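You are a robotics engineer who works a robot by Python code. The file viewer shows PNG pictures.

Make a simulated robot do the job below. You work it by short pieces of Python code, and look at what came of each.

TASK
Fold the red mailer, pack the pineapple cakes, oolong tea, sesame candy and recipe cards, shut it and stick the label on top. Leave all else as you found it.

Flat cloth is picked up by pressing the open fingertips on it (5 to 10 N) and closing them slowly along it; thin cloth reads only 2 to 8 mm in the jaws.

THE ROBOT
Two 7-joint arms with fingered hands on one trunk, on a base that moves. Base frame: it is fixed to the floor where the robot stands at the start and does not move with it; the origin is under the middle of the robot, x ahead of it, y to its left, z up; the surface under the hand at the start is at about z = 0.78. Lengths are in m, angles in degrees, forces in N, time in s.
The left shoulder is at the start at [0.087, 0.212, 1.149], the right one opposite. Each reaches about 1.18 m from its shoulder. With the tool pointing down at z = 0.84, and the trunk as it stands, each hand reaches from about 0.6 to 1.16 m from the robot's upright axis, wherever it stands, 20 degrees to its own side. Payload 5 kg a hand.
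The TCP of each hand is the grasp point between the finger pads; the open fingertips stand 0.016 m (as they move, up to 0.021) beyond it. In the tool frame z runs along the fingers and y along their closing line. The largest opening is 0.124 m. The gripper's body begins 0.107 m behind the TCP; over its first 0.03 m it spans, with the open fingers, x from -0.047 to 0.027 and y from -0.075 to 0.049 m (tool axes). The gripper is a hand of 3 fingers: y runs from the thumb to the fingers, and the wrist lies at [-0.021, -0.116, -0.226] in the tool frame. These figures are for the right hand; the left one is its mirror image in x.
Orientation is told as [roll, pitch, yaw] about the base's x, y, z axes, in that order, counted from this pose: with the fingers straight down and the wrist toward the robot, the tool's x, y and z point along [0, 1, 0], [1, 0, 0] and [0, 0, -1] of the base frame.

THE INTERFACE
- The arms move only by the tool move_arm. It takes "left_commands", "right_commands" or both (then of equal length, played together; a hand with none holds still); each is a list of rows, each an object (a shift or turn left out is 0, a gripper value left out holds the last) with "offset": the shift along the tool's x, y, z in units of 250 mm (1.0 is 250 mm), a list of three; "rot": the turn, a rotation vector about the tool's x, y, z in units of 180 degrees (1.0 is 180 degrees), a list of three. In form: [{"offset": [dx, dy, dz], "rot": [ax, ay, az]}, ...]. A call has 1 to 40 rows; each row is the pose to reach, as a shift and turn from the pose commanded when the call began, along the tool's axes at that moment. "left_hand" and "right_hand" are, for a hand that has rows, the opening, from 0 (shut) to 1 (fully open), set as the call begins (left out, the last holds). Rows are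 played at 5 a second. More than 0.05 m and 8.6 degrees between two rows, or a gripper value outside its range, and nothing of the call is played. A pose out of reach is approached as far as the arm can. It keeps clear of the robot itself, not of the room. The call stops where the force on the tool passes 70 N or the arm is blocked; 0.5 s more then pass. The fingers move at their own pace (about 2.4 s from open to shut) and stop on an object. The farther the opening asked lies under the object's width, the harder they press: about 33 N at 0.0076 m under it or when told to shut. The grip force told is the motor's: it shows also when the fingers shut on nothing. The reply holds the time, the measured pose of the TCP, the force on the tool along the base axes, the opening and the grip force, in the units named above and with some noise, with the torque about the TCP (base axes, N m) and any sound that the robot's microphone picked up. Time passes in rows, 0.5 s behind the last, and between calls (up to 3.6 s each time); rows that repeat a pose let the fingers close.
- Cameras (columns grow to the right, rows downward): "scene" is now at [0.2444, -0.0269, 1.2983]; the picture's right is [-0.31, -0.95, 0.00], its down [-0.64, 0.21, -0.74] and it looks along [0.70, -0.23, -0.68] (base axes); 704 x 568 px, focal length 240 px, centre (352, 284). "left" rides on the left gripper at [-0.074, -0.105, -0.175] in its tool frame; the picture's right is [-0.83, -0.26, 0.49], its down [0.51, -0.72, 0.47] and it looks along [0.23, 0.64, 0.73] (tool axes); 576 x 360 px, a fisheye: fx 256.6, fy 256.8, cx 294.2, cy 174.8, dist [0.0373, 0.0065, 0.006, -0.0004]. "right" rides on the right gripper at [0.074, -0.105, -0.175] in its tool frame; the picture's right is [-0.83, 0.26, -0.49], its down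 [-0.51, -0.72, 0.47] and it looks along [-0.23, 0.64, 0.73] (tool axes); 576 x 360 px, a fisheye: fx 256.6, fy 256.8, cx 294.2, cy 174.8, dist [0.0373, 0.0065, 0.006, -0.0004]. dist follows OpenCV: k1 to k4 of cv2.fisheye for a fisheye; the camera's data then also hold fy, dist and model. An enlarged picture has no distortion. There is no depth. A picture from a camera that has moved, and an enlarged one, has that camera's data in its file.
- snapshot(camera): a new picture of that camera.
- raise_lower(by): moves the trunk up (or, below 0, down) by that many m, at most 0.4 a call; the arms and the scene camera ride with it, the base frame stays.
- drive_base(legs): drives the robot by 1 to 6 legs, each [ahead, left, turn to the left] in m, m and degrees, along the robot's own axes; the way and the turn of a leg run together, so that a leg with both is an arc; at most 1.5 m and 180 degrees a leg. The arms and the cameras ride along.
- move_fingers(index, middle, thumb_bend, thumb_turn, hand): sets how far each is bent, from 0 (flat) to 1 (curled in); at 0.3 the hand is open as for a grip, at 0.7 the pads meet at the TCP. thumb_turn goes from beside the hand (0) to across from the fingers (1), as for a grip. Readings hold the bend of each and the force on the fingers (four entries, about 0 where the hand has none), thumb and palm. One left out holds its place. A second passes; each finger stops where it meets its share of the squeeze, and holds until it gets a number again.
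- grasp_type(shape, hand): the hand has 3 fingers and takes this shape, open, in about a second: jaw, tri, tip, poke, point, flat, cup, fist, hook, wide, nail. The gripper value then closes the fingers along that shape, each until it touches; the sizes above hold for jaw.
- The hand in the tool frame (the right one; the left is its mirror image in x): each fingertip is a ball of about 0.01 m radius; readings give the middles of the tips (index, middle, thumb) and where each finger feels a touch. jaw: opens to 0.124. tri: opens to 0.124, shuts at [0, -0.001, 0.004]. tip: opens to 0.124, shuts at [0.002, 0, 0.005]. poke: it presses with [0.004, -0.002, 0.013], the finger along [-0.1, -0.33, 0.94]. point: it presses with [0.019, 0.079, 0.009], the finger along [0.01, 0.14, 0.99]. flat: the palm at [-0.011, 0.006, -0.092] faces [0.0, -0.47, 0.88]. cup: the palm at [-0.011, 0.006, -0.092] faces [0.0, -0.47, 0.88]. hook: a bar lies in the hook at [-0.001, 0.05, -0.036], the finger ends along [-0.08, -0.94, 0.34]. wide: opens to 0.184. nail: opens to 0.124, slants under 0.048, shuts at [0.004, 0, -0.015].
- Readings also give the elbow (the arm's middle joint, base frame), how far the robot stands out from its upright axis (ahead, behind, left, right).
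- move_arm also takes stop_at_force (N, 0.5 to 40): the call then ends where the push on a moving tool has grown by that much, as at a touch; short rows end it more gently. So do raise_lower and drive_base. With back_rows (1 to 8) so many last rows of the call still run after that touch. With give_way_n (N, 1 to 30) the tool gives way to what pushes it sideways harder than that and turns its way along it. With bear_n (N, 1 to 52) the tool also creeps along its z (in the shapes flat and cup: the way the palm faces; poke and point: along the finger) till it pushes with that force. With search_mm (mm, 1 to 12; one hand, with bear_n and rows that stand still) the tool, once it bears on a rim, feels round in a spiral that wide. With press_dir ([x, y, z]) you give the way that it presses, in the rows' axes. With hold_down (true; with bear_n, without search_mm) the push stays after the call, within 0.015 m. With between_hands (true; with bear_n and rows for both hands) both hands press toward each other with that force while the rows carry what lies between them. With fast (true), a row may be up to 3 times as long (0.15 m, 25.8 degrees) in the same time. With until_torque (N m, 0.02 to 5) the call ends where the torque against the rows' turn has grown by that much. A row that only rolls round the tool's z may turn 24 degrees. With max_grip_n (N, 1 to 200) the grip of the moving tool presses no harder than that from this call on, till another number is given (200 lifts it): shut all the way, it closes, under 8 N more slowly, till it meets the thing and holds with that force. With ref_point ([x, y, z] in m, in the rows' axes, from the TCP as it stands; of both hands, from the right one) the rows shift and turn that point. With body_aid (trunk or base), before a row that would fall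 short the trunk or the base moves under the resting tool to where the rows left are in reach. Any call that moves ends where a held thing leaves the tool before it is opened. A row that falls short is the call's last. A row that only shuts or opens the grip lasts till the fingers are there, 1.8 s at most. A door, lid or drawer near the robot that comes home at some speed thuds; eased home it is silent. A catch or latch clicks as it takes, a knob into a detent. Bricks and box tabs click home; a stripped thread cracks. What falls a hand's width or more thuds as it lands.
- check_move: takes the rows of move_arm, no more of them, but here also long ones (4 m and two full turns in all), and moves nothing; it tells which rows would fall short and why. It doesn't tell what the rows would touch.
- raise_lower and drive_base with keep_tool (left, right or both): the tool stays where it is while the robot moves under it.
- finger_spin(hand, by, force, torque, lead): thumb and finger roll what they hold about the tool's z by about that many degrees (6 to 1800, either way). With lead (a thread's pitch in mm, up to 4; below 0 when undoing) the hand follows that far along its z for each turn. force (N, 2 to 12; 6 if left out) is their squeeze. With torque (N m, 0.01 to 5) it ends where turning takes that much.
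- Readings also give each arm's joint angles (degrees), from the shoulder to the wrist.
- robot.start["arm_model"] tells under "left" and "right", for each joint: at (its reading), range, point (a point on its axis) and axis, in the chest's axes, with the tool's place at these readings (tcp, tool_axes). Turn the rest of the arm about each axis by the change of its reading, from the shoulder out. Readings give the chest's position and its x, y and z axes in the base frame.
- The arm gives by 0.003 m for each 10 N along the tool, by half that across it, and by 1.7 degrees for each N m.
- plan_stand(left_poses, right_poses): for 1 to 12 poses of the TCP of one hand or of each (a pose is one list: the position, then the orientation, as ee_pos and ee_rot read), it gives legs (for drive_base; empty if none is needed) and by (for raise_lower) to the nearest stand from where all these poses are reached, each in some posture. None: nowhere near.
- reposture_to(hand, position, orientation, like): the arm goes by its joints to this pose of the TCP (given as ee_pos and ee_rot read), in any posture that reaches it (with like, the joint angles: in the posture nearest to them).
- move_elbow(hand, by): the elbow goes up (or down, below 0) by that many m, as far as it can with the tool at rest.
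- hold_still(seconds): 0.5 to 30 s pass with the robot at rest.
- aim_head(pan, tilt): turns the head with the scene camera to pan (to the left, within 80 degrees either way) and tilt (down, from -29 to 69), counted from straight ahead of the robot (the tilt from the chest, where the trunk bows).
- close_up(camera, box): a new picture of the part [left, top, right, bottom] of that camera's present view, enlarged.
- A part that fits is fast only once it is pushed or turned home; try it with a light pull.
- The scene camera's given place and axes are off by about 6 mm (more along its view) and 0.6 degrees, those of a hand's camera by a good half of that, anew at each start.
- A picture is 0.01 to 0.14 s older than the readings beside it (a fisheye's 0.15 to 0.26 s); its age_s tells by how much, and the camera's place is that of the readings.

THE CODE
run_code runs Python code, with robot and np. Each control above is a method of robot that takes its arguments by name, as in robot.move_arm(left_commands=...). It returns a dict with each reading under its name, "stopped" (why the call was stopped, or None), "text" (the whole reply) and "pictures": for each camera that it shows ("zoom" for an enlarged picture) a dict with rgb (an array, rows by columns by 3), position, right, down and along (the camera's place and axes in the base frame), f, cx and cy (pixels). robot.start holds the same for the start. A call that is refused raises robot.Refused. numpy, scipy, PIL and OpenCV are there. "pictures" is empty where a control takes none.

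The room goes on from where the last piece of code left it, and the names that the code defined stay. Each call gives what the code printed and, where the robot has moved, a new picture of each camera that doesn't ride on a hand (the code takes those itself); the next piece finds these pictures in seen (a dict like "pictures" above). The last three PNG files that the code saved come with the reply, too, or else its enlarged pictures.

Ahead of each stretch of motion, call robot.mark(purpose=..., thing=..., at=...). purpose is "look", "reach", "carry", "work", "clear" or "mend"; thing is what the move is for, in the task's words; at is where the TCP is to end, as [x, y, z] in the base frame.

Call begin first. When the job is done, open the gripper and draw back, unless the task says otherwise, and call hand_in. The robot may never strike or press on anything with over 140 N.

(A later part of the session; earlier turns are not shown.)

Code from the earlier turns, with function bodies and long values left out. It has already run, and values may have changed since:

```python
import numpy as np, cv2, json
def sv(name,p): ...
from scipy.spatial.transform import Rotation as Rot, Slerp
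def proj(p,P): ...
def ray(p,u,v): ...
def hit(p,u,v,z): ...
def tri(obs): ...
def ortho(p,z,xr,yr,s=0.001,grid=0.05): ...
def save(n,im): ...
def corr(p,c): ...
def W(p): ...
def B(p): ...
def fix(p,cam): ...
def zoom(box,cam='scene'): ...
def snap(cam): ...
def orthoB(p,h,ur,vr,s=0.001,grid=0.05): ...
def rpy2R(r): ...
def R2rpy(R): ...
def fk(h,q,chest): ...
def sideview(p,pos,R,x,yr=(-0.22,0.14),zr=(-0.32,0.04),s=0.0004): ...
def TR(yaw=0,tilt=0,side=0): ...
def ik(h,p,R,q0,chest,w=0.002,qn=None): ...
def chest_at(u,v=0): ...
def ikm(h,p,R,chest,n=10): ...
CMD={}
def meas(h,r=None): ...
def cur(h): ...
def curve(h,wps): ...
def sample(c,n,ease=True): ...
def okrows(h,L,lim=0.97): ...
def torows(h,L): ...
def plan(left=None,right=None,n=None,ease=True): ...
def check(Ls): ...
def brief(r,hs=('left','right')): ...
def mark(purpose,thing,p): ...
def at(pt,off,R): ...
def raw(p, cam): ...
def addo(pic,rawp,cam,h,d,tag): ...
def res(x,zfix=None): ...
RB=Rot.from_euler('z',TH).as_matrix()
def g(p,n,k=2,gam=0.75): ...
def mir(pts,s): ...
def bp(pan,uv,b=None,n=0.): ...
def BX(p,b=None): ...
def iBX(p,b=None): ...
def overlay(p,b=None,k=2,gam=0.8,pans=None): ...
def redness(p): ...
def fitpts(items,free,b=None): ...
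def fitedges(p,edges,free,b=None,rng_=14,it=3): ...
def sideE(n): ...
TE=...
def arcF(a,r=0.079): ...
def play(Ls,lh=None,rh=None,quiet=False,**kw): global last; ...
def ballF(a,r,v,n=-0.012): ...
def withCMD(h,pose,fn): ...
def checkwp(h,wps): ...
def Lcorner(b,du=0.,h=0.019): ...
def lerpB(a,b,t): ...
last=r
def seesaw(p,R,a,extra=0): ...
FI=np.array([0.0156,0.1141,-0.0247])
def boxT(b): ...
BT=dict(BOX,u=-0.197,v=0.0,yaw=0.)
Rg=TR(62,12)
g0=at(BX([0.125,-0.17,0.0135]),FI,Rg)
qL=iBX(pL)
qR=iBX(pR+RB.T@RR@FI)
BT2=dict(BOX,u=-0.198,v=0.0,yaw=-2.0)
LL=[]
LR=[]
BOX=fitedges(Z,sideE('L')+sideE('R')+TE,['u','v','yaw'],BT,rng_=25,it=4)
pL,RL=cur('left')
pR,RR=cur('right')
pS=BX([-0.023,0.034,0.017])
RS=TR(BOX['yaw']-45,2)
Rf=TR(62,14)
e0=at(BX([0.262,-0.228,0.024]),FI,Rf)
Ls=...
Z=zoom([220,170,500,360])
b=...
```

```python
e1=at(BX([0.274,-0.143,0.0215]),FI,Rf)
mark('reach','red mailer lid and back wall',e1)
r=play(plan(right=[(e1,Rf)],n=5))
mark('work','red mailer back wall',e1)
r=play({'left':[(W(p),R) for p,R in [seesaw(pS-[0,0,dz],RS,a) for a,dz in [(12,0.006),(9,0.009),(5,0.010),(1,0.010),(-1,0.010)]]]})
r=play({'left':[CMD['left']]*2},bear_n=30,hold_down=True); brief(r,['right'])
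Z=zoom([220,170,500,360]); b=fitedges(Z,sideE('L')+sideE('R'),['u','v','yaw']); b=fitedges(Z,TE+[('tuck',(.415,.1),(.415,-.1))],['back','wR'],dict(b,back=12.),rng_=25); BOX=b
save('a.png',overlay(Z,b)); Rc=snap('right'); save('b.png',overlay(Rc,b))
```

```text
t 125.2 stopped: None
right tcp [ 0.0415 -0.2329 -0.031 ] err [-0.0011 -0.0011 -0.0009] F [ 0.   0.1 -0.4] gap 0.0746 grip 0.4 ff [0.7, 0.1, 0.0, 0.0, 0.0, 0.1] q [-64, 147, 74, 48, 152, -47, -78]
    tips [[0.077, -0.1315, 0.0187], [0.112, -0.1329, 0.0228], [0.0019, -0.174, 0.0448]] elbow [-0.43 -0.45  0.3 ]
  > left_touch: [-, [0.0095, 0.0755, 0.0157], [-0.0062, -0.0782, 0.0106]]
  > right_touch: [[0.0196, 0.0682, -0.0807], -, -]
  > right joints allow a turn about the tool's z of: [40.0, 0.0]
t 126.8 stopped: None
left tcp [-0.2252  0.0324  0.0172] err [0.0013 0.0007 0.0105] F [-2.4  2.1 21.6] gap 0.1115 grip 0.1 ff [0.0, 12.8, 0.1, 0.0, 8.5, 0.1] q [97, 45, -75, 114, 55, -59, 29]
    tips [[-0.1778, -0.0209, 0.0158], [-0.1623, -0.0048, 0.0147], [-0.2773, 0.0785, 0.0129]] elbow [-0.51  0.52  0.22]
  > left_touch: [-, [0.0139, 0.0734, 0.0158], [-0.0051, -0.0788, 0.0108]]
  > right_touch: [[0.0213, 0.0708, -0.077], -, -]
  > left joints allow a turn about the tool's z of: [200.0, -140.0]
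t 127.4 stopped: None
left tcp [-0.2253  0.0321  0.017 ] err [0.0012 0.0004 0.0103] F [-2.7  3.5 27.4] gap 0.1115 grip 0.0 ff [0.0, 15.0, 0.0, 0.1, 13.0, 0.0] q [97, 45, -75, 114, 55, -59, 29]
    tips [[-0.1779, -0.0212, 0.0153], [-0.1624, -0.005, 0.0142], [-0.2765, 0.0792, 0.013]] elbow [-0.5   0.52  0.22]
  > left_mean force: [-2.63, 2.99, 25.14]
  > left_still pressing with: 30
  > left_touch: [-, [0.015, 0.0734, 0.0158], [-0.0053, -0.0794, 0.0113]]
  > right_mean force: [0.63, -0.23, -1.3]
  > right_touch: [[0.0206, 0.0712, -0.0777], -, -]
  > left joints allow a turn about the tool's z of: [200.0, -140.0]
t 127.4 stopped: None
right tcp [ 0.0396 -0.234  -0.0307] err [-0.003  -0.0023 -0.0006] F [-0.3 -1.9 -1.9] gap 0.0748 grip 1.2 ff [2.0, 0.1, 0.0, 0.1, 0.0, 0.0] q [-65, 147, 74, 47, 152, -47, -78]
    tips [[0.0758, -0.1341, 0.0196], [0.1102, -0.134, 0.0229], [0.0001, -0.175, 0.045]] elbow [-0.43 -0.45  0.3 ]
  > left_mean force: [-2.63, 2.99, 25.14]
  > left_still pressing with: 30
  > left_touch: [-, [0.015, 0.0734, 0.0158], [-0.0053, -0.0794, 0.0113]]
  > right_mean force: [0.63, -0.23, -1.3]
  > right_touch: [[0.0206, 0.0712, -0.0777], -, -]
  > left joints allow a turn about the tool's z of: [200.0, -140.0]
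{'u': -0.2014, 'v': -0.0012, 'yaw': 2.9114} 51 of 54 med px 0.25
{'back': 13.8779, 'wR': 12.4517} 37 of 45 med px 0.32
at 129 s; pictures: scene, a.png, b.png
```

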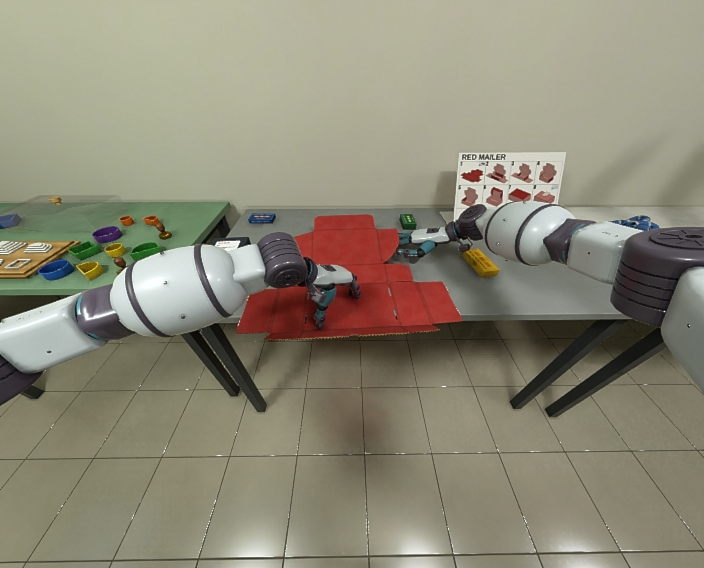

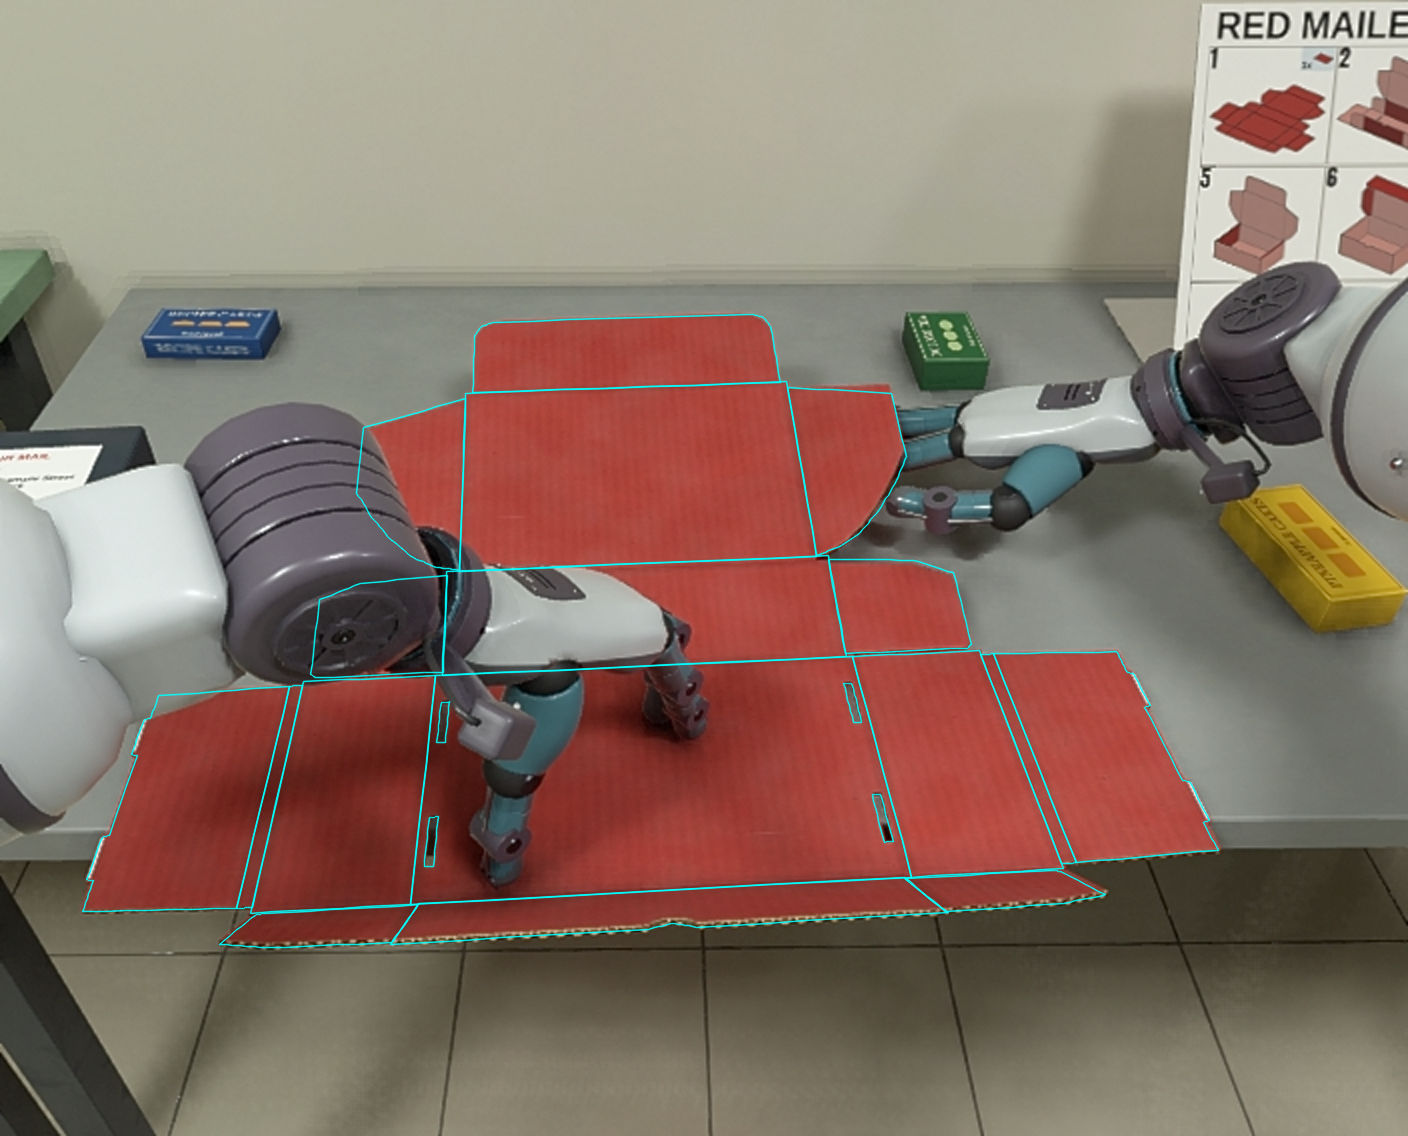

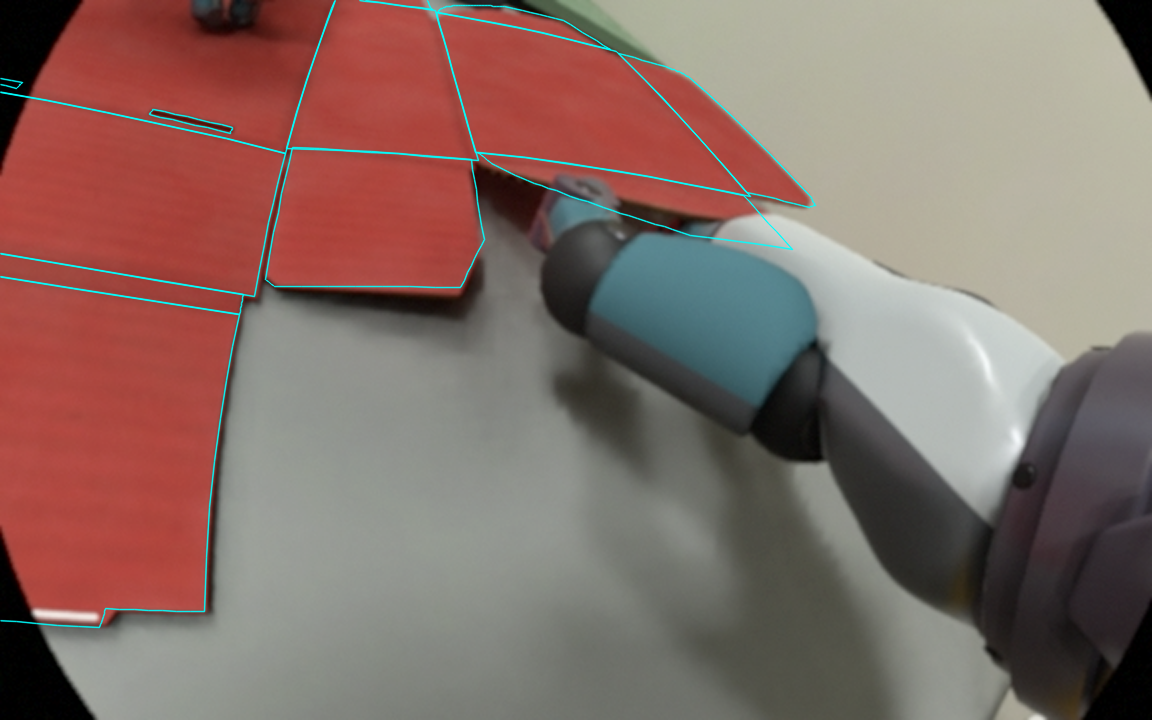

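```python
BOX['wR']=15.
def lidR(a,r,v,yaw,tilt,n=-0.012):
    R=TR(yaw,tilt); return at(bp('lid',(0.0875+r,v),dict(BOX,back=a,lid=0.),n),FI,R),R
sched=[(15,0.187,-0.143,62,22),(20,0.186,-0.142,62,30),(27,0.184,-0.141,63,35),(36,0.18,-0.14,66,38),(47,0.175,-0.14,72,38),(58,0.17,-0.138,79,38),(69,0.166,-0.137,86,38),(80,0.165,-0.136,92,36),(90,0.165,-0.135,97,34),(96,0.165,-0.135,99,33)]
wps=[lidR(*s) for s in sched]
for p,R in wps[:4]: print('wrist',np.round(p+RB.T@R@[-.021,-.116,-.226],3),'cam',np.round(p+RB.T@R@[.074,-.105,-.175],3))
Ls=plan(right=wps,n=14); c=check(Ls).split('\n')[0]; print(len(Ls['right']),c)
if c.startswith('every'):
    mark('work','red mailer back wall',wps[-1][0])
    r=play(Ls); brief(r,['left'])
    Z=zoom([220,110,500,360]); b=fitedges(Z,sideE('L')+sideE('R'),['u','v','yaw']); b.update(back=92,lid=6); save('a.png',overlay(Z,b))
```

```text
wrist [-0.027 -0.402  0.139] cam [-0.097 -0.332  0.096]
wrist [-0.037 -0.411  0.114] cam [-0.104 -0.336  0.075]
wrist [-0.043 -0.416  0.108] cam [-0.11  -0.339  0.072]
wrist [-0.045 -0.423  0.115] cam [-0.116 -0.347  0.082]
14 right hand would fall short: row 4, 5, 6, 7, 8, 9, 10, 11, 12 (row 4: joint 1, 2, 5 at its end (1 is at the shoulder); short by 0.008 m and 7.0 degrees; another posture of the arm reaches the last pose; with body_aid the robot looks for a place from which the rows are in reach)
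at 131 s; pictures: scene
```

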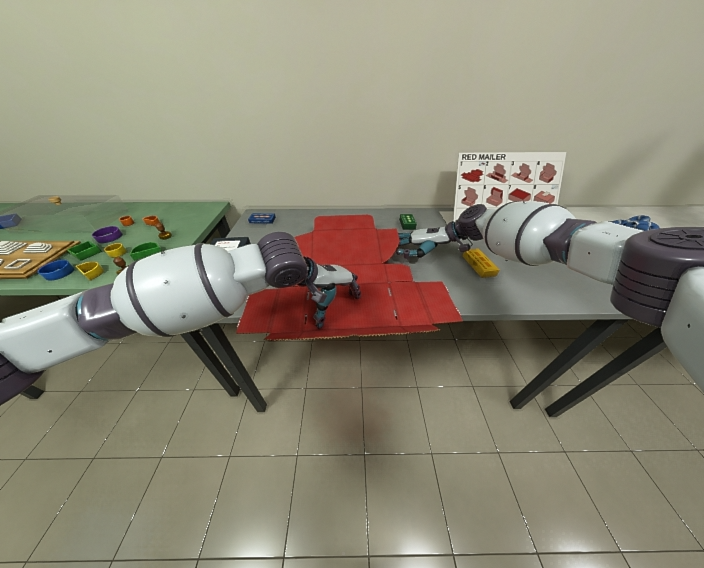

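```python
def mk(tilts,yaws):
    A=[15,20,27,36,47,58,69,80,90,96]; Rr=[.187,.186,.184,.18,.175,.17,.166,.165,.165,.165]; V=[-.143,-.142,-.141,-.14,-.14,-.138,-.137,-.136,-.135,-.135]
    return [lidR(*s) for s in zip(A,Rr,V,yaws,tilts)]
for tl,yw in [([20,26,28,28,27,25,22,19,16,14],[62,62,62,64,68,75,83,91,97,99]),([19,23,24,24,22,20,17,14,12,10],[62,62,62,64,68,75,83,91,97,99]),([19,23,24,24,22,20,17,14,12,10],[62,61,60,61,64,70,78,86,92,95])]:
    wps=mk(tl,yw); Ls=plan(right=wps,n=14); print(check(Ls).split('\n')[0][:200])
```

```text
right hand would fall short: row 4 (row 4: joint 1, 5 at its end (1 is at the shoulder); short by 0.01 m and 3.0 degrees; another posture of the arm reaches the last pose; with body_aid the robot look
every row is in reach
every row is in reach
at 133 s; pictures: scene
```

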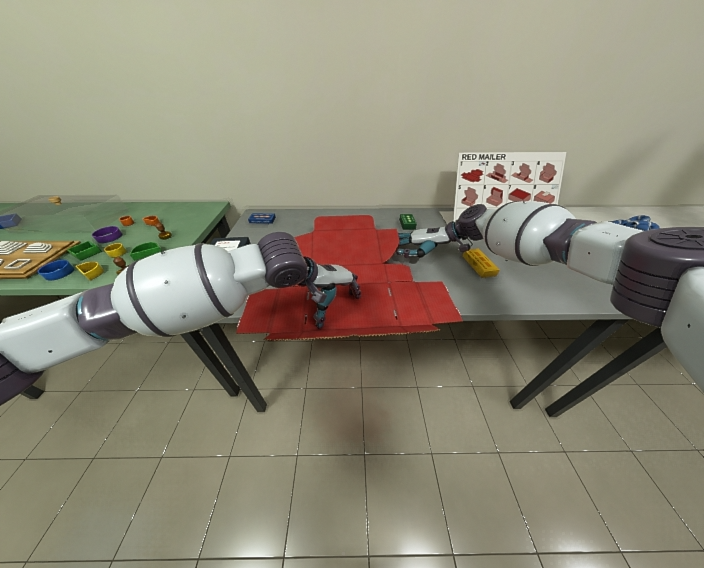

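```python
wps=mk([19,23,24,24,22,20,17,15,14,13],[62,62,62,64,68,75,83,91,97,99]); Ls=plan(right=wps,n=14)
mark('work','red mailer back wall',wps[-1][0])
r=play(Ls); brief(r,['left'])
Z=zoom([220,110,500,360]); b=fitedges(Z,sideE('L')+sideE('R'),['u','v','yaw']); b.update(back=92,lid=6); save('a.png',overlay(Z,b)); Rc=snap('right'); save('b.png',overlay(Rc,b))
```

```text
t 137.7 stopped: None
right tcp [-0.0792 -0.2305  0.118 ] err [0.0014 0.0032 0.0004] F [ 0.8 -0.8  1.1] gap 0.0755 grip 0.4 ff [1.3, 0.0, 0.1, 0.1, 0.0, 0.1] q [-53, 141, 73, 59, 151, -76, -91]
    tips [[-0.1079, -0.1281, 0.1674], [-0.0821, -0.1073, 0.1698], [-0.1459, -0.2056, 0.1935]] elbow [-0.46 -0.49  0.38]
  > left_still pressing with: 30
  > left_touch: [-, [0.0127, 0.0746, 0.016], [-0.0052, -0.0806, 0.0113]]
  > right_touch: [[0.0214, 0.1217, -0.0234], -, -]
  > right joints allow a turn about the tool's z of: [80.0, -20.0]
t 137.7 stopped: None
left tcp [-0.2254  0.0313  0.016 ] err [-0.0004 -0.0005  0.0125] F [ 1.3  0.8 29.9] gap 0.1118 grip 0.0 ff [0.1, 17.8, 0.0, 0.1, 12.6, 0.0] q [98, 45, -75, 114, 55, -59, 28]
    tips [[-0.1784, -0.0223, 0.0145], [-0.1611, -0.0059, 0.0136], [-0.2792, 0.0791, 0.012]] elbow [-0.5   0.52  0.21]
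  > left_still pressing with: 30
  > left_touch: [-, [0.0127, 0.0746, 0.016], [-0.0052, -0.0806, 0.0113]]
  > right_touch: [[0.0214, 0.1217, -0.0234], -, -]
  > right joints allow a turn about the tool's z of: [80.0, -20.0]
{'u': -0.2017, 'v': -0.0012, 'yaw': 2.9079} 51 of 54 med px 0.27
at 139 s; pictures: scene, a.png, b.png
```

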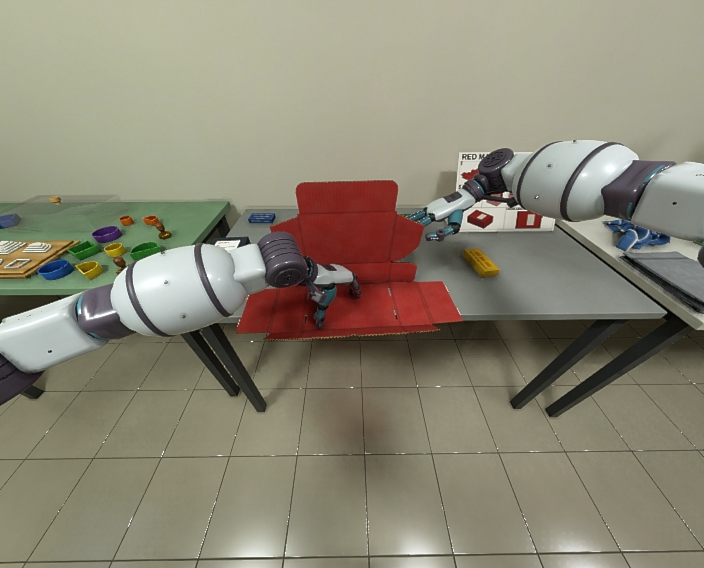

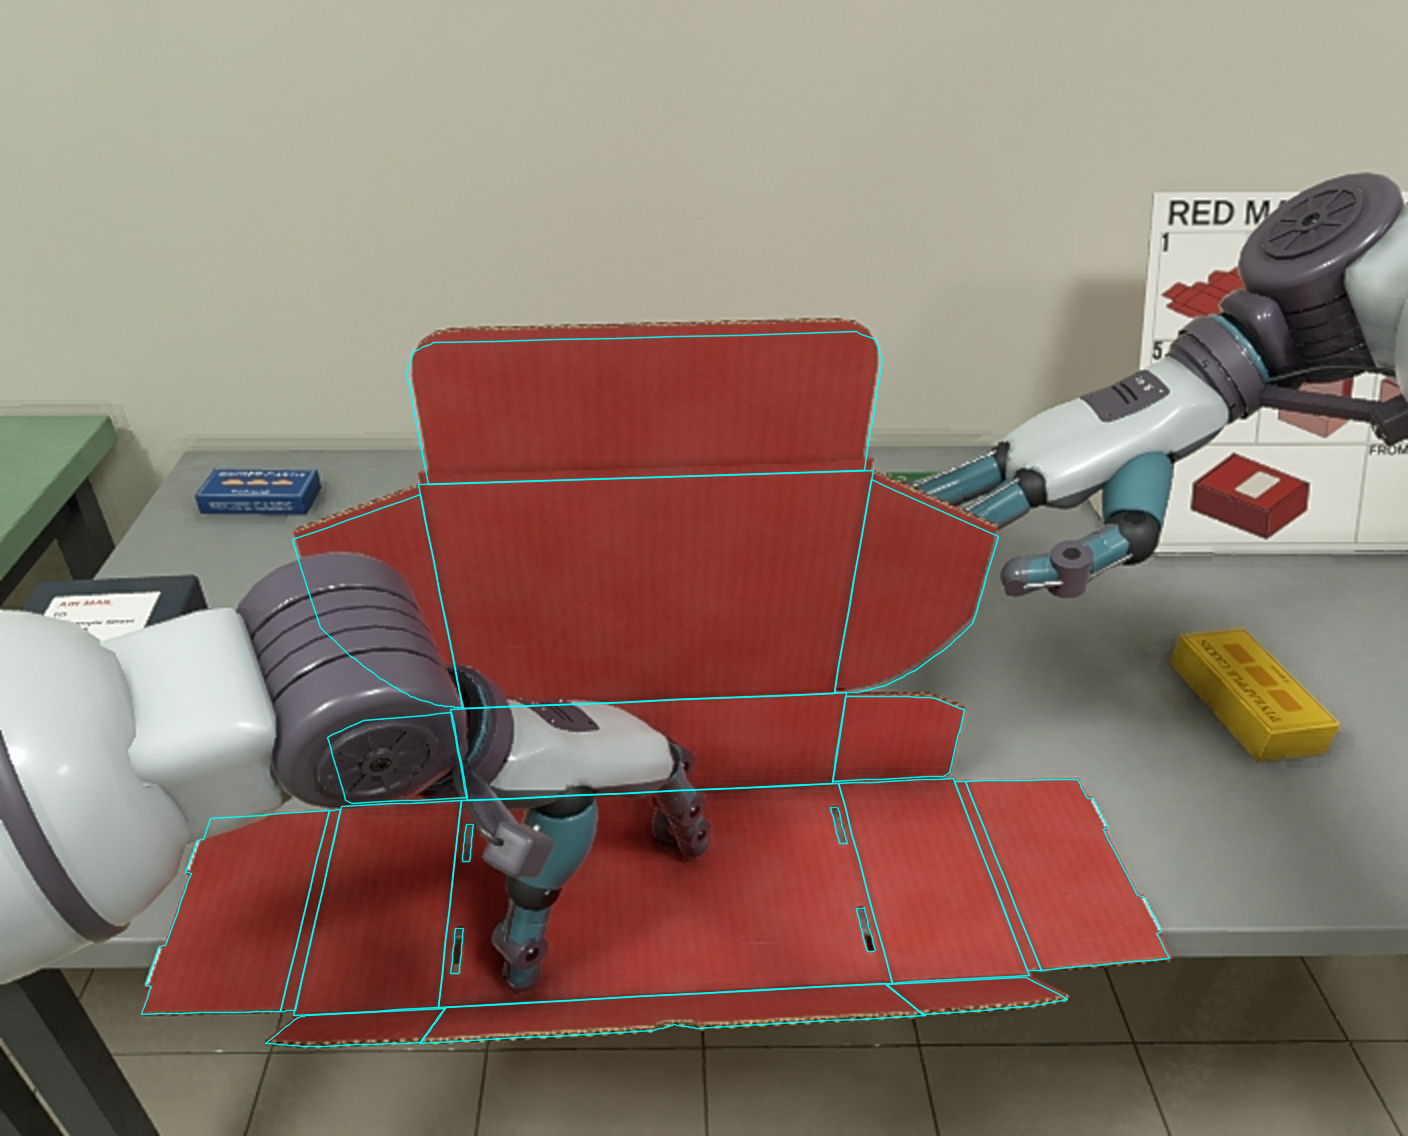

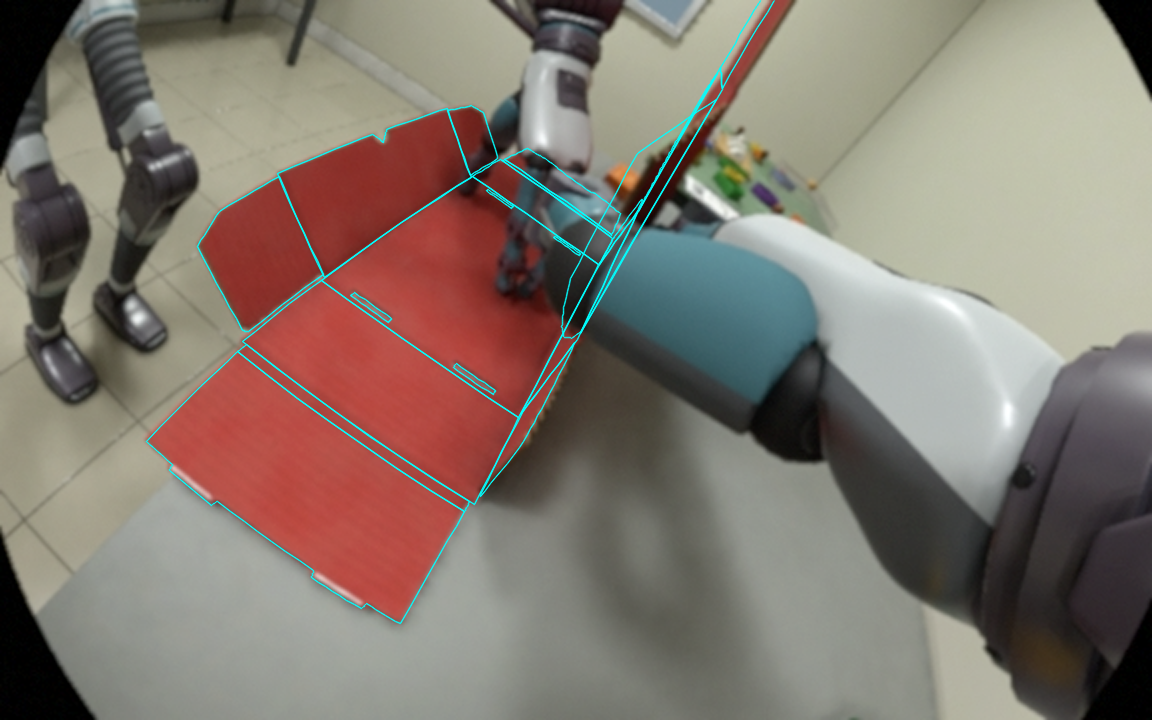

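```python
BOX.update(u=b['u'],v=b['v'],yaw=b['yaw'])
back=[lidR(80,.165,-.136,91,15),lidR(65,.166,-.137,81,18),lidR(52,.17,-.138,72,21),lidR(40,.172,-.139,66,23)]
pL,RL=meas('left'); pL=B(pL)
RH=TR(BOX['yaw']-14,2); pH=BX([0.003,0.267,0.017])
print(np.round([iBX(pH+RB.T@RH@np.array(t)) for t in last['left_fingertips']],3))
LsL=plan(left=[(pL+[0,0,0.02],RL),(pL+[0,0.1,0.035],TR(-30,2)),(pH+[0,-0.02,0.018],RH),(pH+[0,0,0.002],RH)],n=10)
print(check(LsL).split('\n')[0])
mark('work','red mailer back wall',back[-1][0])
r=play(plan(right=back,n=8))
mark('reach','red mailer left flap (hold it down)',pH)
r=play(LsL)
r=play({'left':[CMD['left']]*3},bear_n=36,hold_down=True)
Z=zoom([220,110,500,360]); b=fitedges(Z,sideE('L')+sideE('R'),['u','v','yaw']); b=fitedges(Z,TE[:2]+[('tuck',(.415,.1),(.415,-.1))],['back'],dict(b,back=44.,lid=2.),rng_=30); save('a.png',overlay(Z,b))
```

```text
[[ 0.07   0.242  0.016]
 [ 0.077  0.265  0.015]
 [-0.067  0.283  0.013]]
every row is in reach
t 143.2 stopped: None
right tcp [ 0.0068 -0.223   0.0359] err [-0.0007 -0.001  -0.0001] F [-0.6  0.  -0.3] gap 0.0748 grip 0.1 ff [0.5, 0.0, 0.0, 0.0, 0.0, 0.0] q [-63, 139, 78, 59, 158, -47, -84]
    tips [[0.0309, -0.1299, 0.1016], [0.0654, -0.1274, 0.1086], [-0.0423, -0.179, 0.116]] elbow [-0.47 -0.5   0.32]
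  > left_still pressing with: 30
  > left_touch: [-, [0.0133, 0.0753, 0.0149], [-0.0046, -0.081, 0.0107]]
  > right_touch: [[0.0241, 0.0681, -0.0755], -, -]
  > right joints allow a turn about the tool's z of: [60.0, -20.0]
t 145.6 stopped: None
left tcp [-0.2107  0.2654  0.0178] err [ 0.0015 -0.0001 -0.0012] F [0.3 0.  0.2] gap 0.1157 grip 0.0 ff [0.0, 0.3, 0.0, 0.1, 0.1, 0.0] q [93, 65, -70, 117, 49, -60, 47]
    tips [[-0.1428, 0.2439, 0.0152], [-0.1375, 0.2671, 0.014], [-0.2805, 0.2794, 0.015]] elbow [-0.63  0.63  0.26]
  > left_touch: [-, [0.0103, 0.0744, 0.0158], -]
  > right_touch: [[0.0236, 0.0691, -0.0753], -, -]
  > left joints allow a turn about the tool's z of: [210.0, -120.0]
t 146.8 stopped: None
left tcp [-0.2079  0.2643  0.0157] err [ 0.0043 -0.0012 -0.0033] F [-1.5  0.6 26.7] gap 0.1152 grip 0.0 ff [0.0, 15.4, 0.1, 0.0, 11.4, 0.0] q [93, 65, -70, 117, 47, -60, 47]
    tips [[-0.1399, 0.2428, 0.0143], [-0.1361, 0.2663, 0.0143], [-0.2807, 0.2792, 0.0112]] elbow [-0.63  0.63  0.26]
  > left_mean force: [-1.58, 0.51, 16.75]
  > left_still pressing with: 36
  > left_touch: [-, [0.0108, 0.073, 0.0145], [-0.0003, -0.075, 0.0099]]
  > right_mean force: [0.27, -0.22, -0.46]
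  > left joints allow a turn about the tool's z of: [210.0, -120.0]
{'u': -0.2036, 'v': -0.0003, 'yaw': 2.5587} 46 of 54 med px 0.18
{'back': 43.5814} 27 of 27 med px 0.3
at 147 s; pictures: scene, a.png
```

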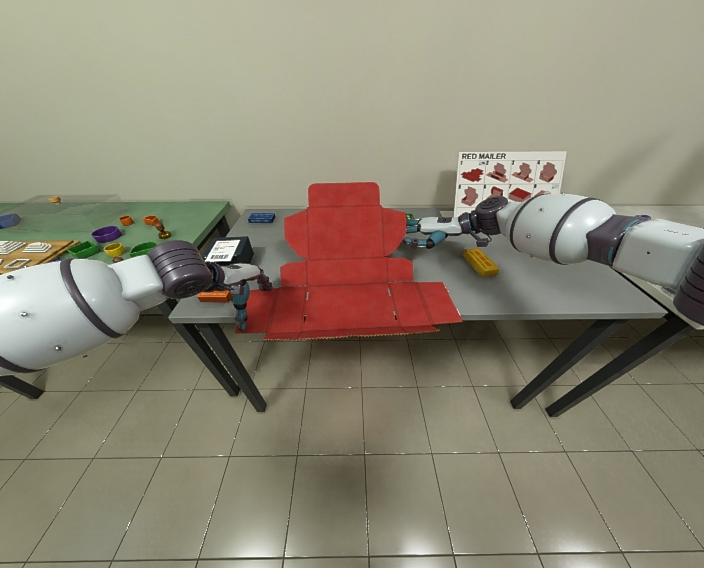

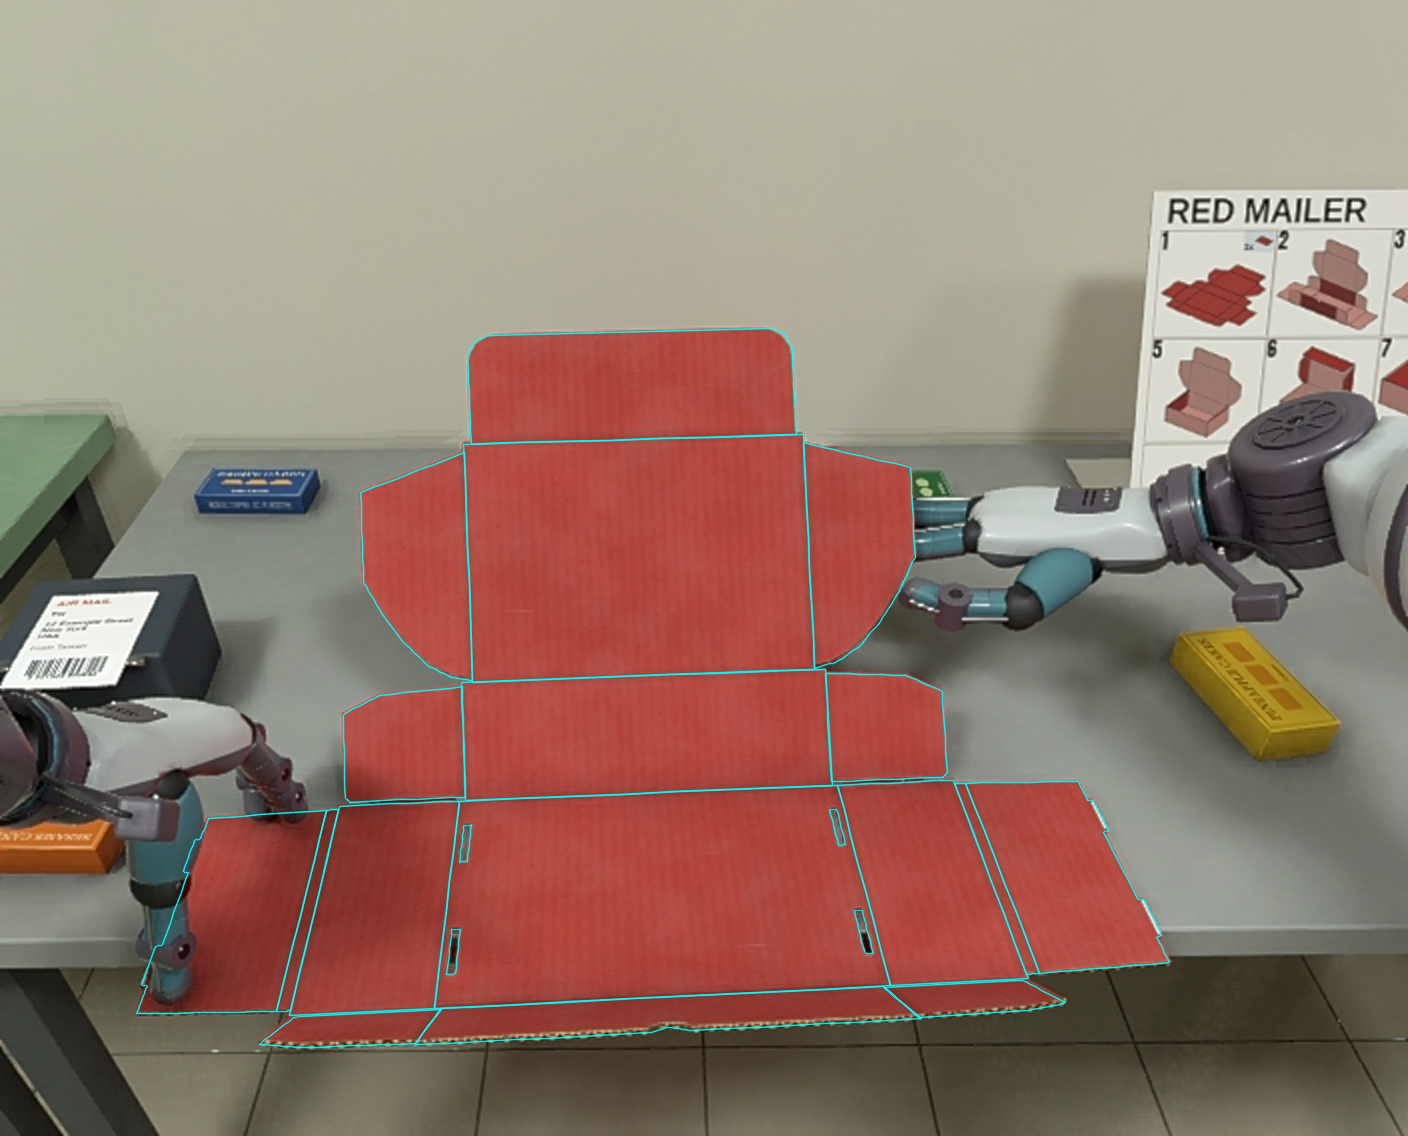

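```python
BOX.update(u=b['u'],v=b['v'],yaw=b['yaw'],wR=12.)
w2=[lidR(52,.17,-.138,72,21),lidR(65,.166,-.137,81,18),lidR(80,.165,-.135,91,15),lidR(96,.165,-.134,98,13),lidR(110,.16,-.134,98,12),lidR(122,.155,-.134,97,11)]
w3=[lidR(135,.145,-.132,95,10),lidR(148,.13,-.128,93,9),lidR(158,.118,-.122,92,8),lidR(165,.112,-.12,92,8)]
print(checkwp('right',w2+w3))
mark('work','red mailer back wall',w3[-1][0])
r=play(plan(right=w2,n=11)); brief(r,['left'])
Z=zoom([220,130,500,380]); b=fitedges(Z,sideE('L')+sideE('R'),['u','v','yaw']); b.update(back=119,lid=4); save('a.png',overlay(Z,b))
```

```text
every row is in reach
t 151.9 stopped: None
right tcp [-0.1578 -0.2391  0.0953] err [-0.0043 -0.001   0.0015] F [ 0.9 -1.   0.3] gap 0.0752 grip 0.6 ff [1.5, 0.0, 0.0, 0.1, 0.0, 0.0] q [-51, 130, 71, 79, 147, -66, -87]
    tips [[-0.1853, -0.1341, 0.1402], [-0.1583, -0.1148, 0.1442], [-0.2255, -0.2112, 0.1692]] elbow [-0.51 -0.56  0.39]
  > left_still pressing with: 36
  > left_touch: [-, [0.0107, 0.0756, 0.0149], [-0.0041, -0.0814, 0.0098]]
  > right_touch: [[0.0206, 0.116, -0.0201], -, -]
  > right joints allow a turn about the tool's z of: [80.0, -110.0]
t 151.9 stopped: None
left tcp [-0.2102  0.2647  0.0163] err [-0.0029  0.0004  0.0168] F [-10.4   4.2  36.1] gap 0.1118 grip 0.1 ff [0.1, 19.5, 0.0, 0.0, 16.4, 0.1] q [92, 65, -70, 117, 48, -60, 47]
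    tips [[-0.1424, 0.2427, 0.0148], [-0.1349, 0.2651, 0.0135], [-0.2806, 0.2796, 0.0121]] elbow [-0.63  0.63  0.26]
  > left_still pressing with: 36
  > left_touch: [-, [0.0107, 0.0756, 0.0149], [-0.0041, -0.0814, 0.0098]]
  > right_touch: [[0.0206, 0.116, -0.0201], -, -]
  > right joints allow a turn about the tool's z of: [80.0, -110.0]
{'u': -0.2047, 'v': -0.0005, 'yaw': 2.108} 48 of 54 med px 0.21
at 152 s; pictures: scene, a.png
```

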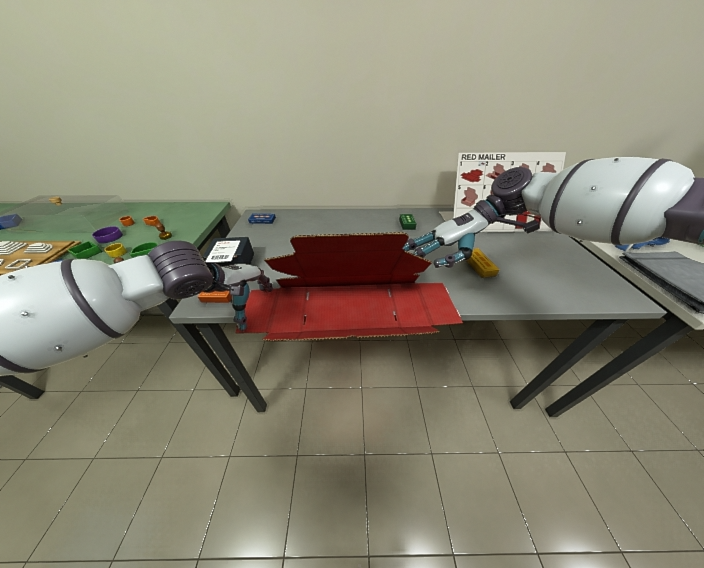

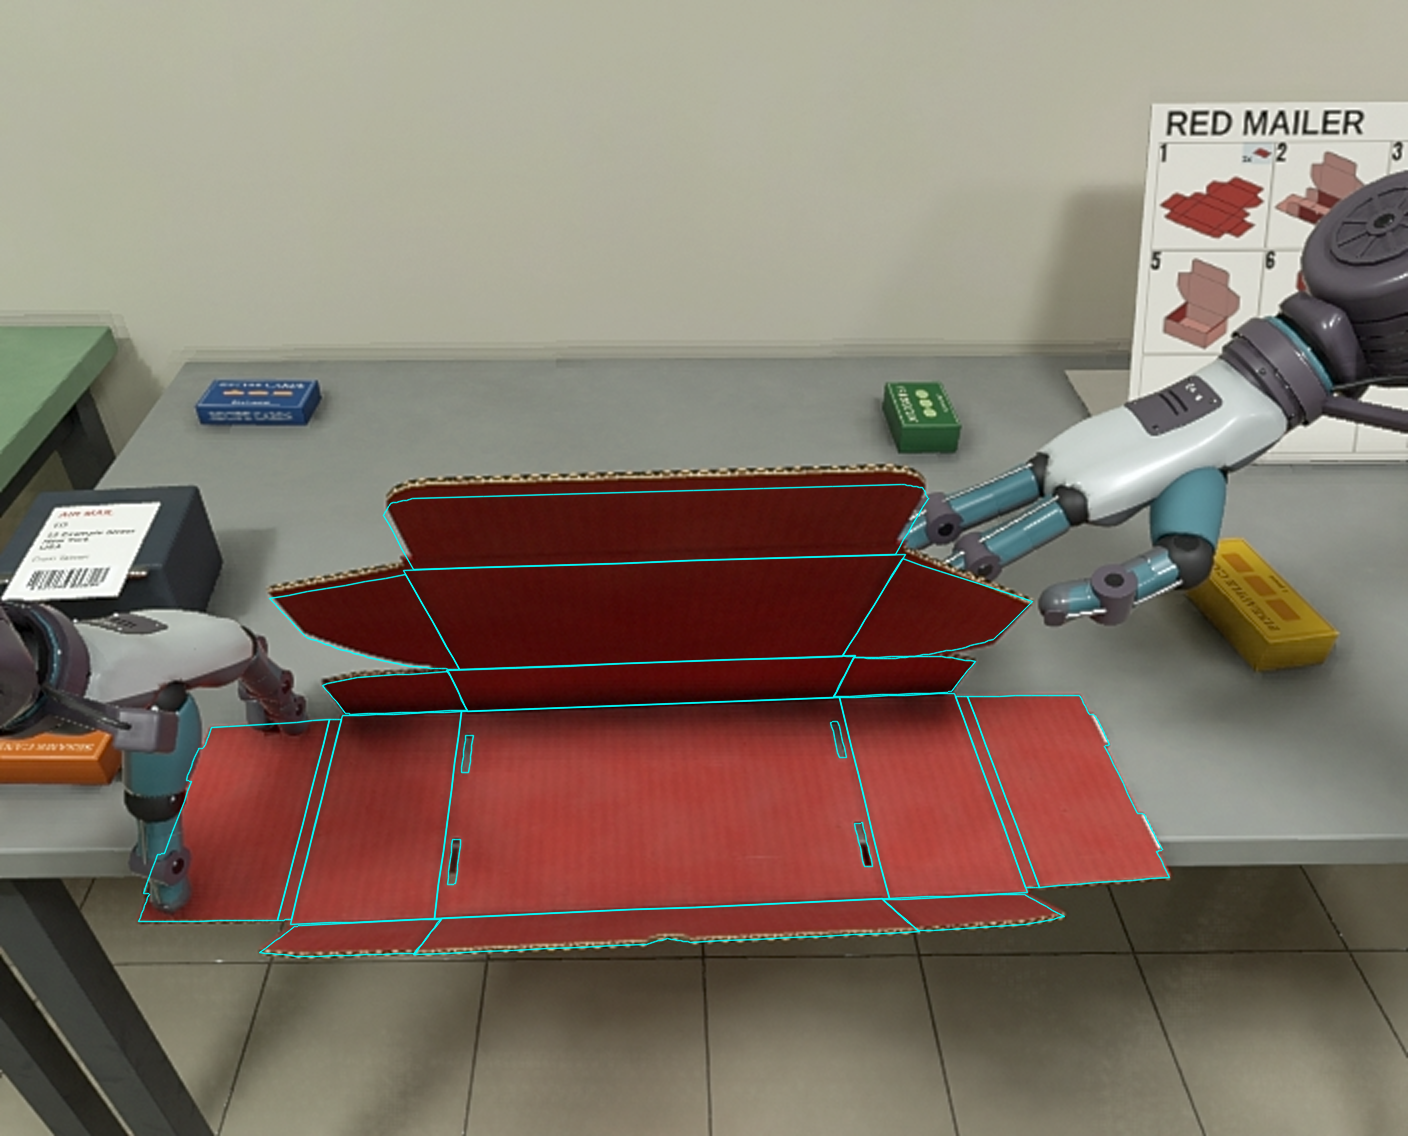

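```python
BOX.update(u=b['u'],v=b['v'],yaw=b['yaw'])
w3=[lidR(135,.145,-.132,95,10),lidR(148,.13,-.128,93,9),lidR(158,.118,-.122,92,8),lidR(166,.112,-.12,92,8)]
r=play(plan(right=w3,n=7))
Rc1=snap('right'); Lc1=snap('left')
w4=[lidR(155,.12,-.124,92,8),lidR(140,.135,-.13,95,10),lidR(120,.15,-.134,97,11),lidR(100,.16,-.134,97,13),lidR(84,.165,-.135,92,15),lidR(70,.165,-.137,84,17)]
mark('clear','red mailer back wall',w4[-1][0])
r=play(plan(right=w4,n=12))
Z=zoom([220,110,500,360]); b=fitedges(Z,sideE('L')+sideE('R'),['u','v','yaw']); b.update(back=78,lid=2); save('a.png',overlay(Z,b)); Lc=snap('left'); save('b.png',overlay(Lc,b)); save('c.png',overlay(Lc1,dict(b,back=165)))
```

```text
t 156.0 stopped: None
right tcp [-0.1979 -0.2328  0.0084] err [ 0.0012 -0.0027  0.008 ] F [-1.  -8.1 15.7] gap 0.0748 grip 7.8 ff [10.5, 5.5, 0.0, 0.0, 0.0, 0.0] q [-56, 126, 69, 87, 145, -54, -87]
    tips [[-0.2198, -0.1245, 0.0596], [-0.188, -0.1061, 0.0629], [-0.2631, -0.2006, 0.0831]] elbow [-0.54 -0.58  0.36]
  > left_still pressing with: 36
  > left_touch: [-, [0.0106, 0.0762, 0.0151], [-0.0043, -0.0816, 0.0101]]
  > right_touch: [[0.0166, 0.1195, -0.0224], [-0.0156, 0.1322, -0.0208], -]
  > right joints allow a turn about the tool's z of: [60.0, -120.0]
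t 159.7 stopped: None
right tcp [-0.0371 -0.2352  0.0917] err [ 0.0026 -0.0006 -0.0043] F [ 0.3 -0.1  0.5] gap 0.0748 grip 0.1 ff [0.1, 0.0, 0.1, 0.0, 0.1, 0.1] q [-57, 140, 75, 57, 154, -66, -87]
    tips [[-0.0428, -0.1311, 0.1492], [-0.0094, -0.1191, 0.1522], [-0.0973, -0.2012, 0.1696]] elbow [-0.46 -0.49  0.36]
  > left_still pressing with: 36
  > left_touch: [-, [0.0114, 0.0748, 0.0158], [-0.0046, -0.0818, 0.0105]]
  > right joints allow a turn about the tool's z of: [70.0, -20.0]
{'u': -0.2044, 'v': -0.0006, 'yaw': 2.2245} 49 of 54 med px 0.24
at 161 s; pictures: scene, a.png, b.png, c.png
```

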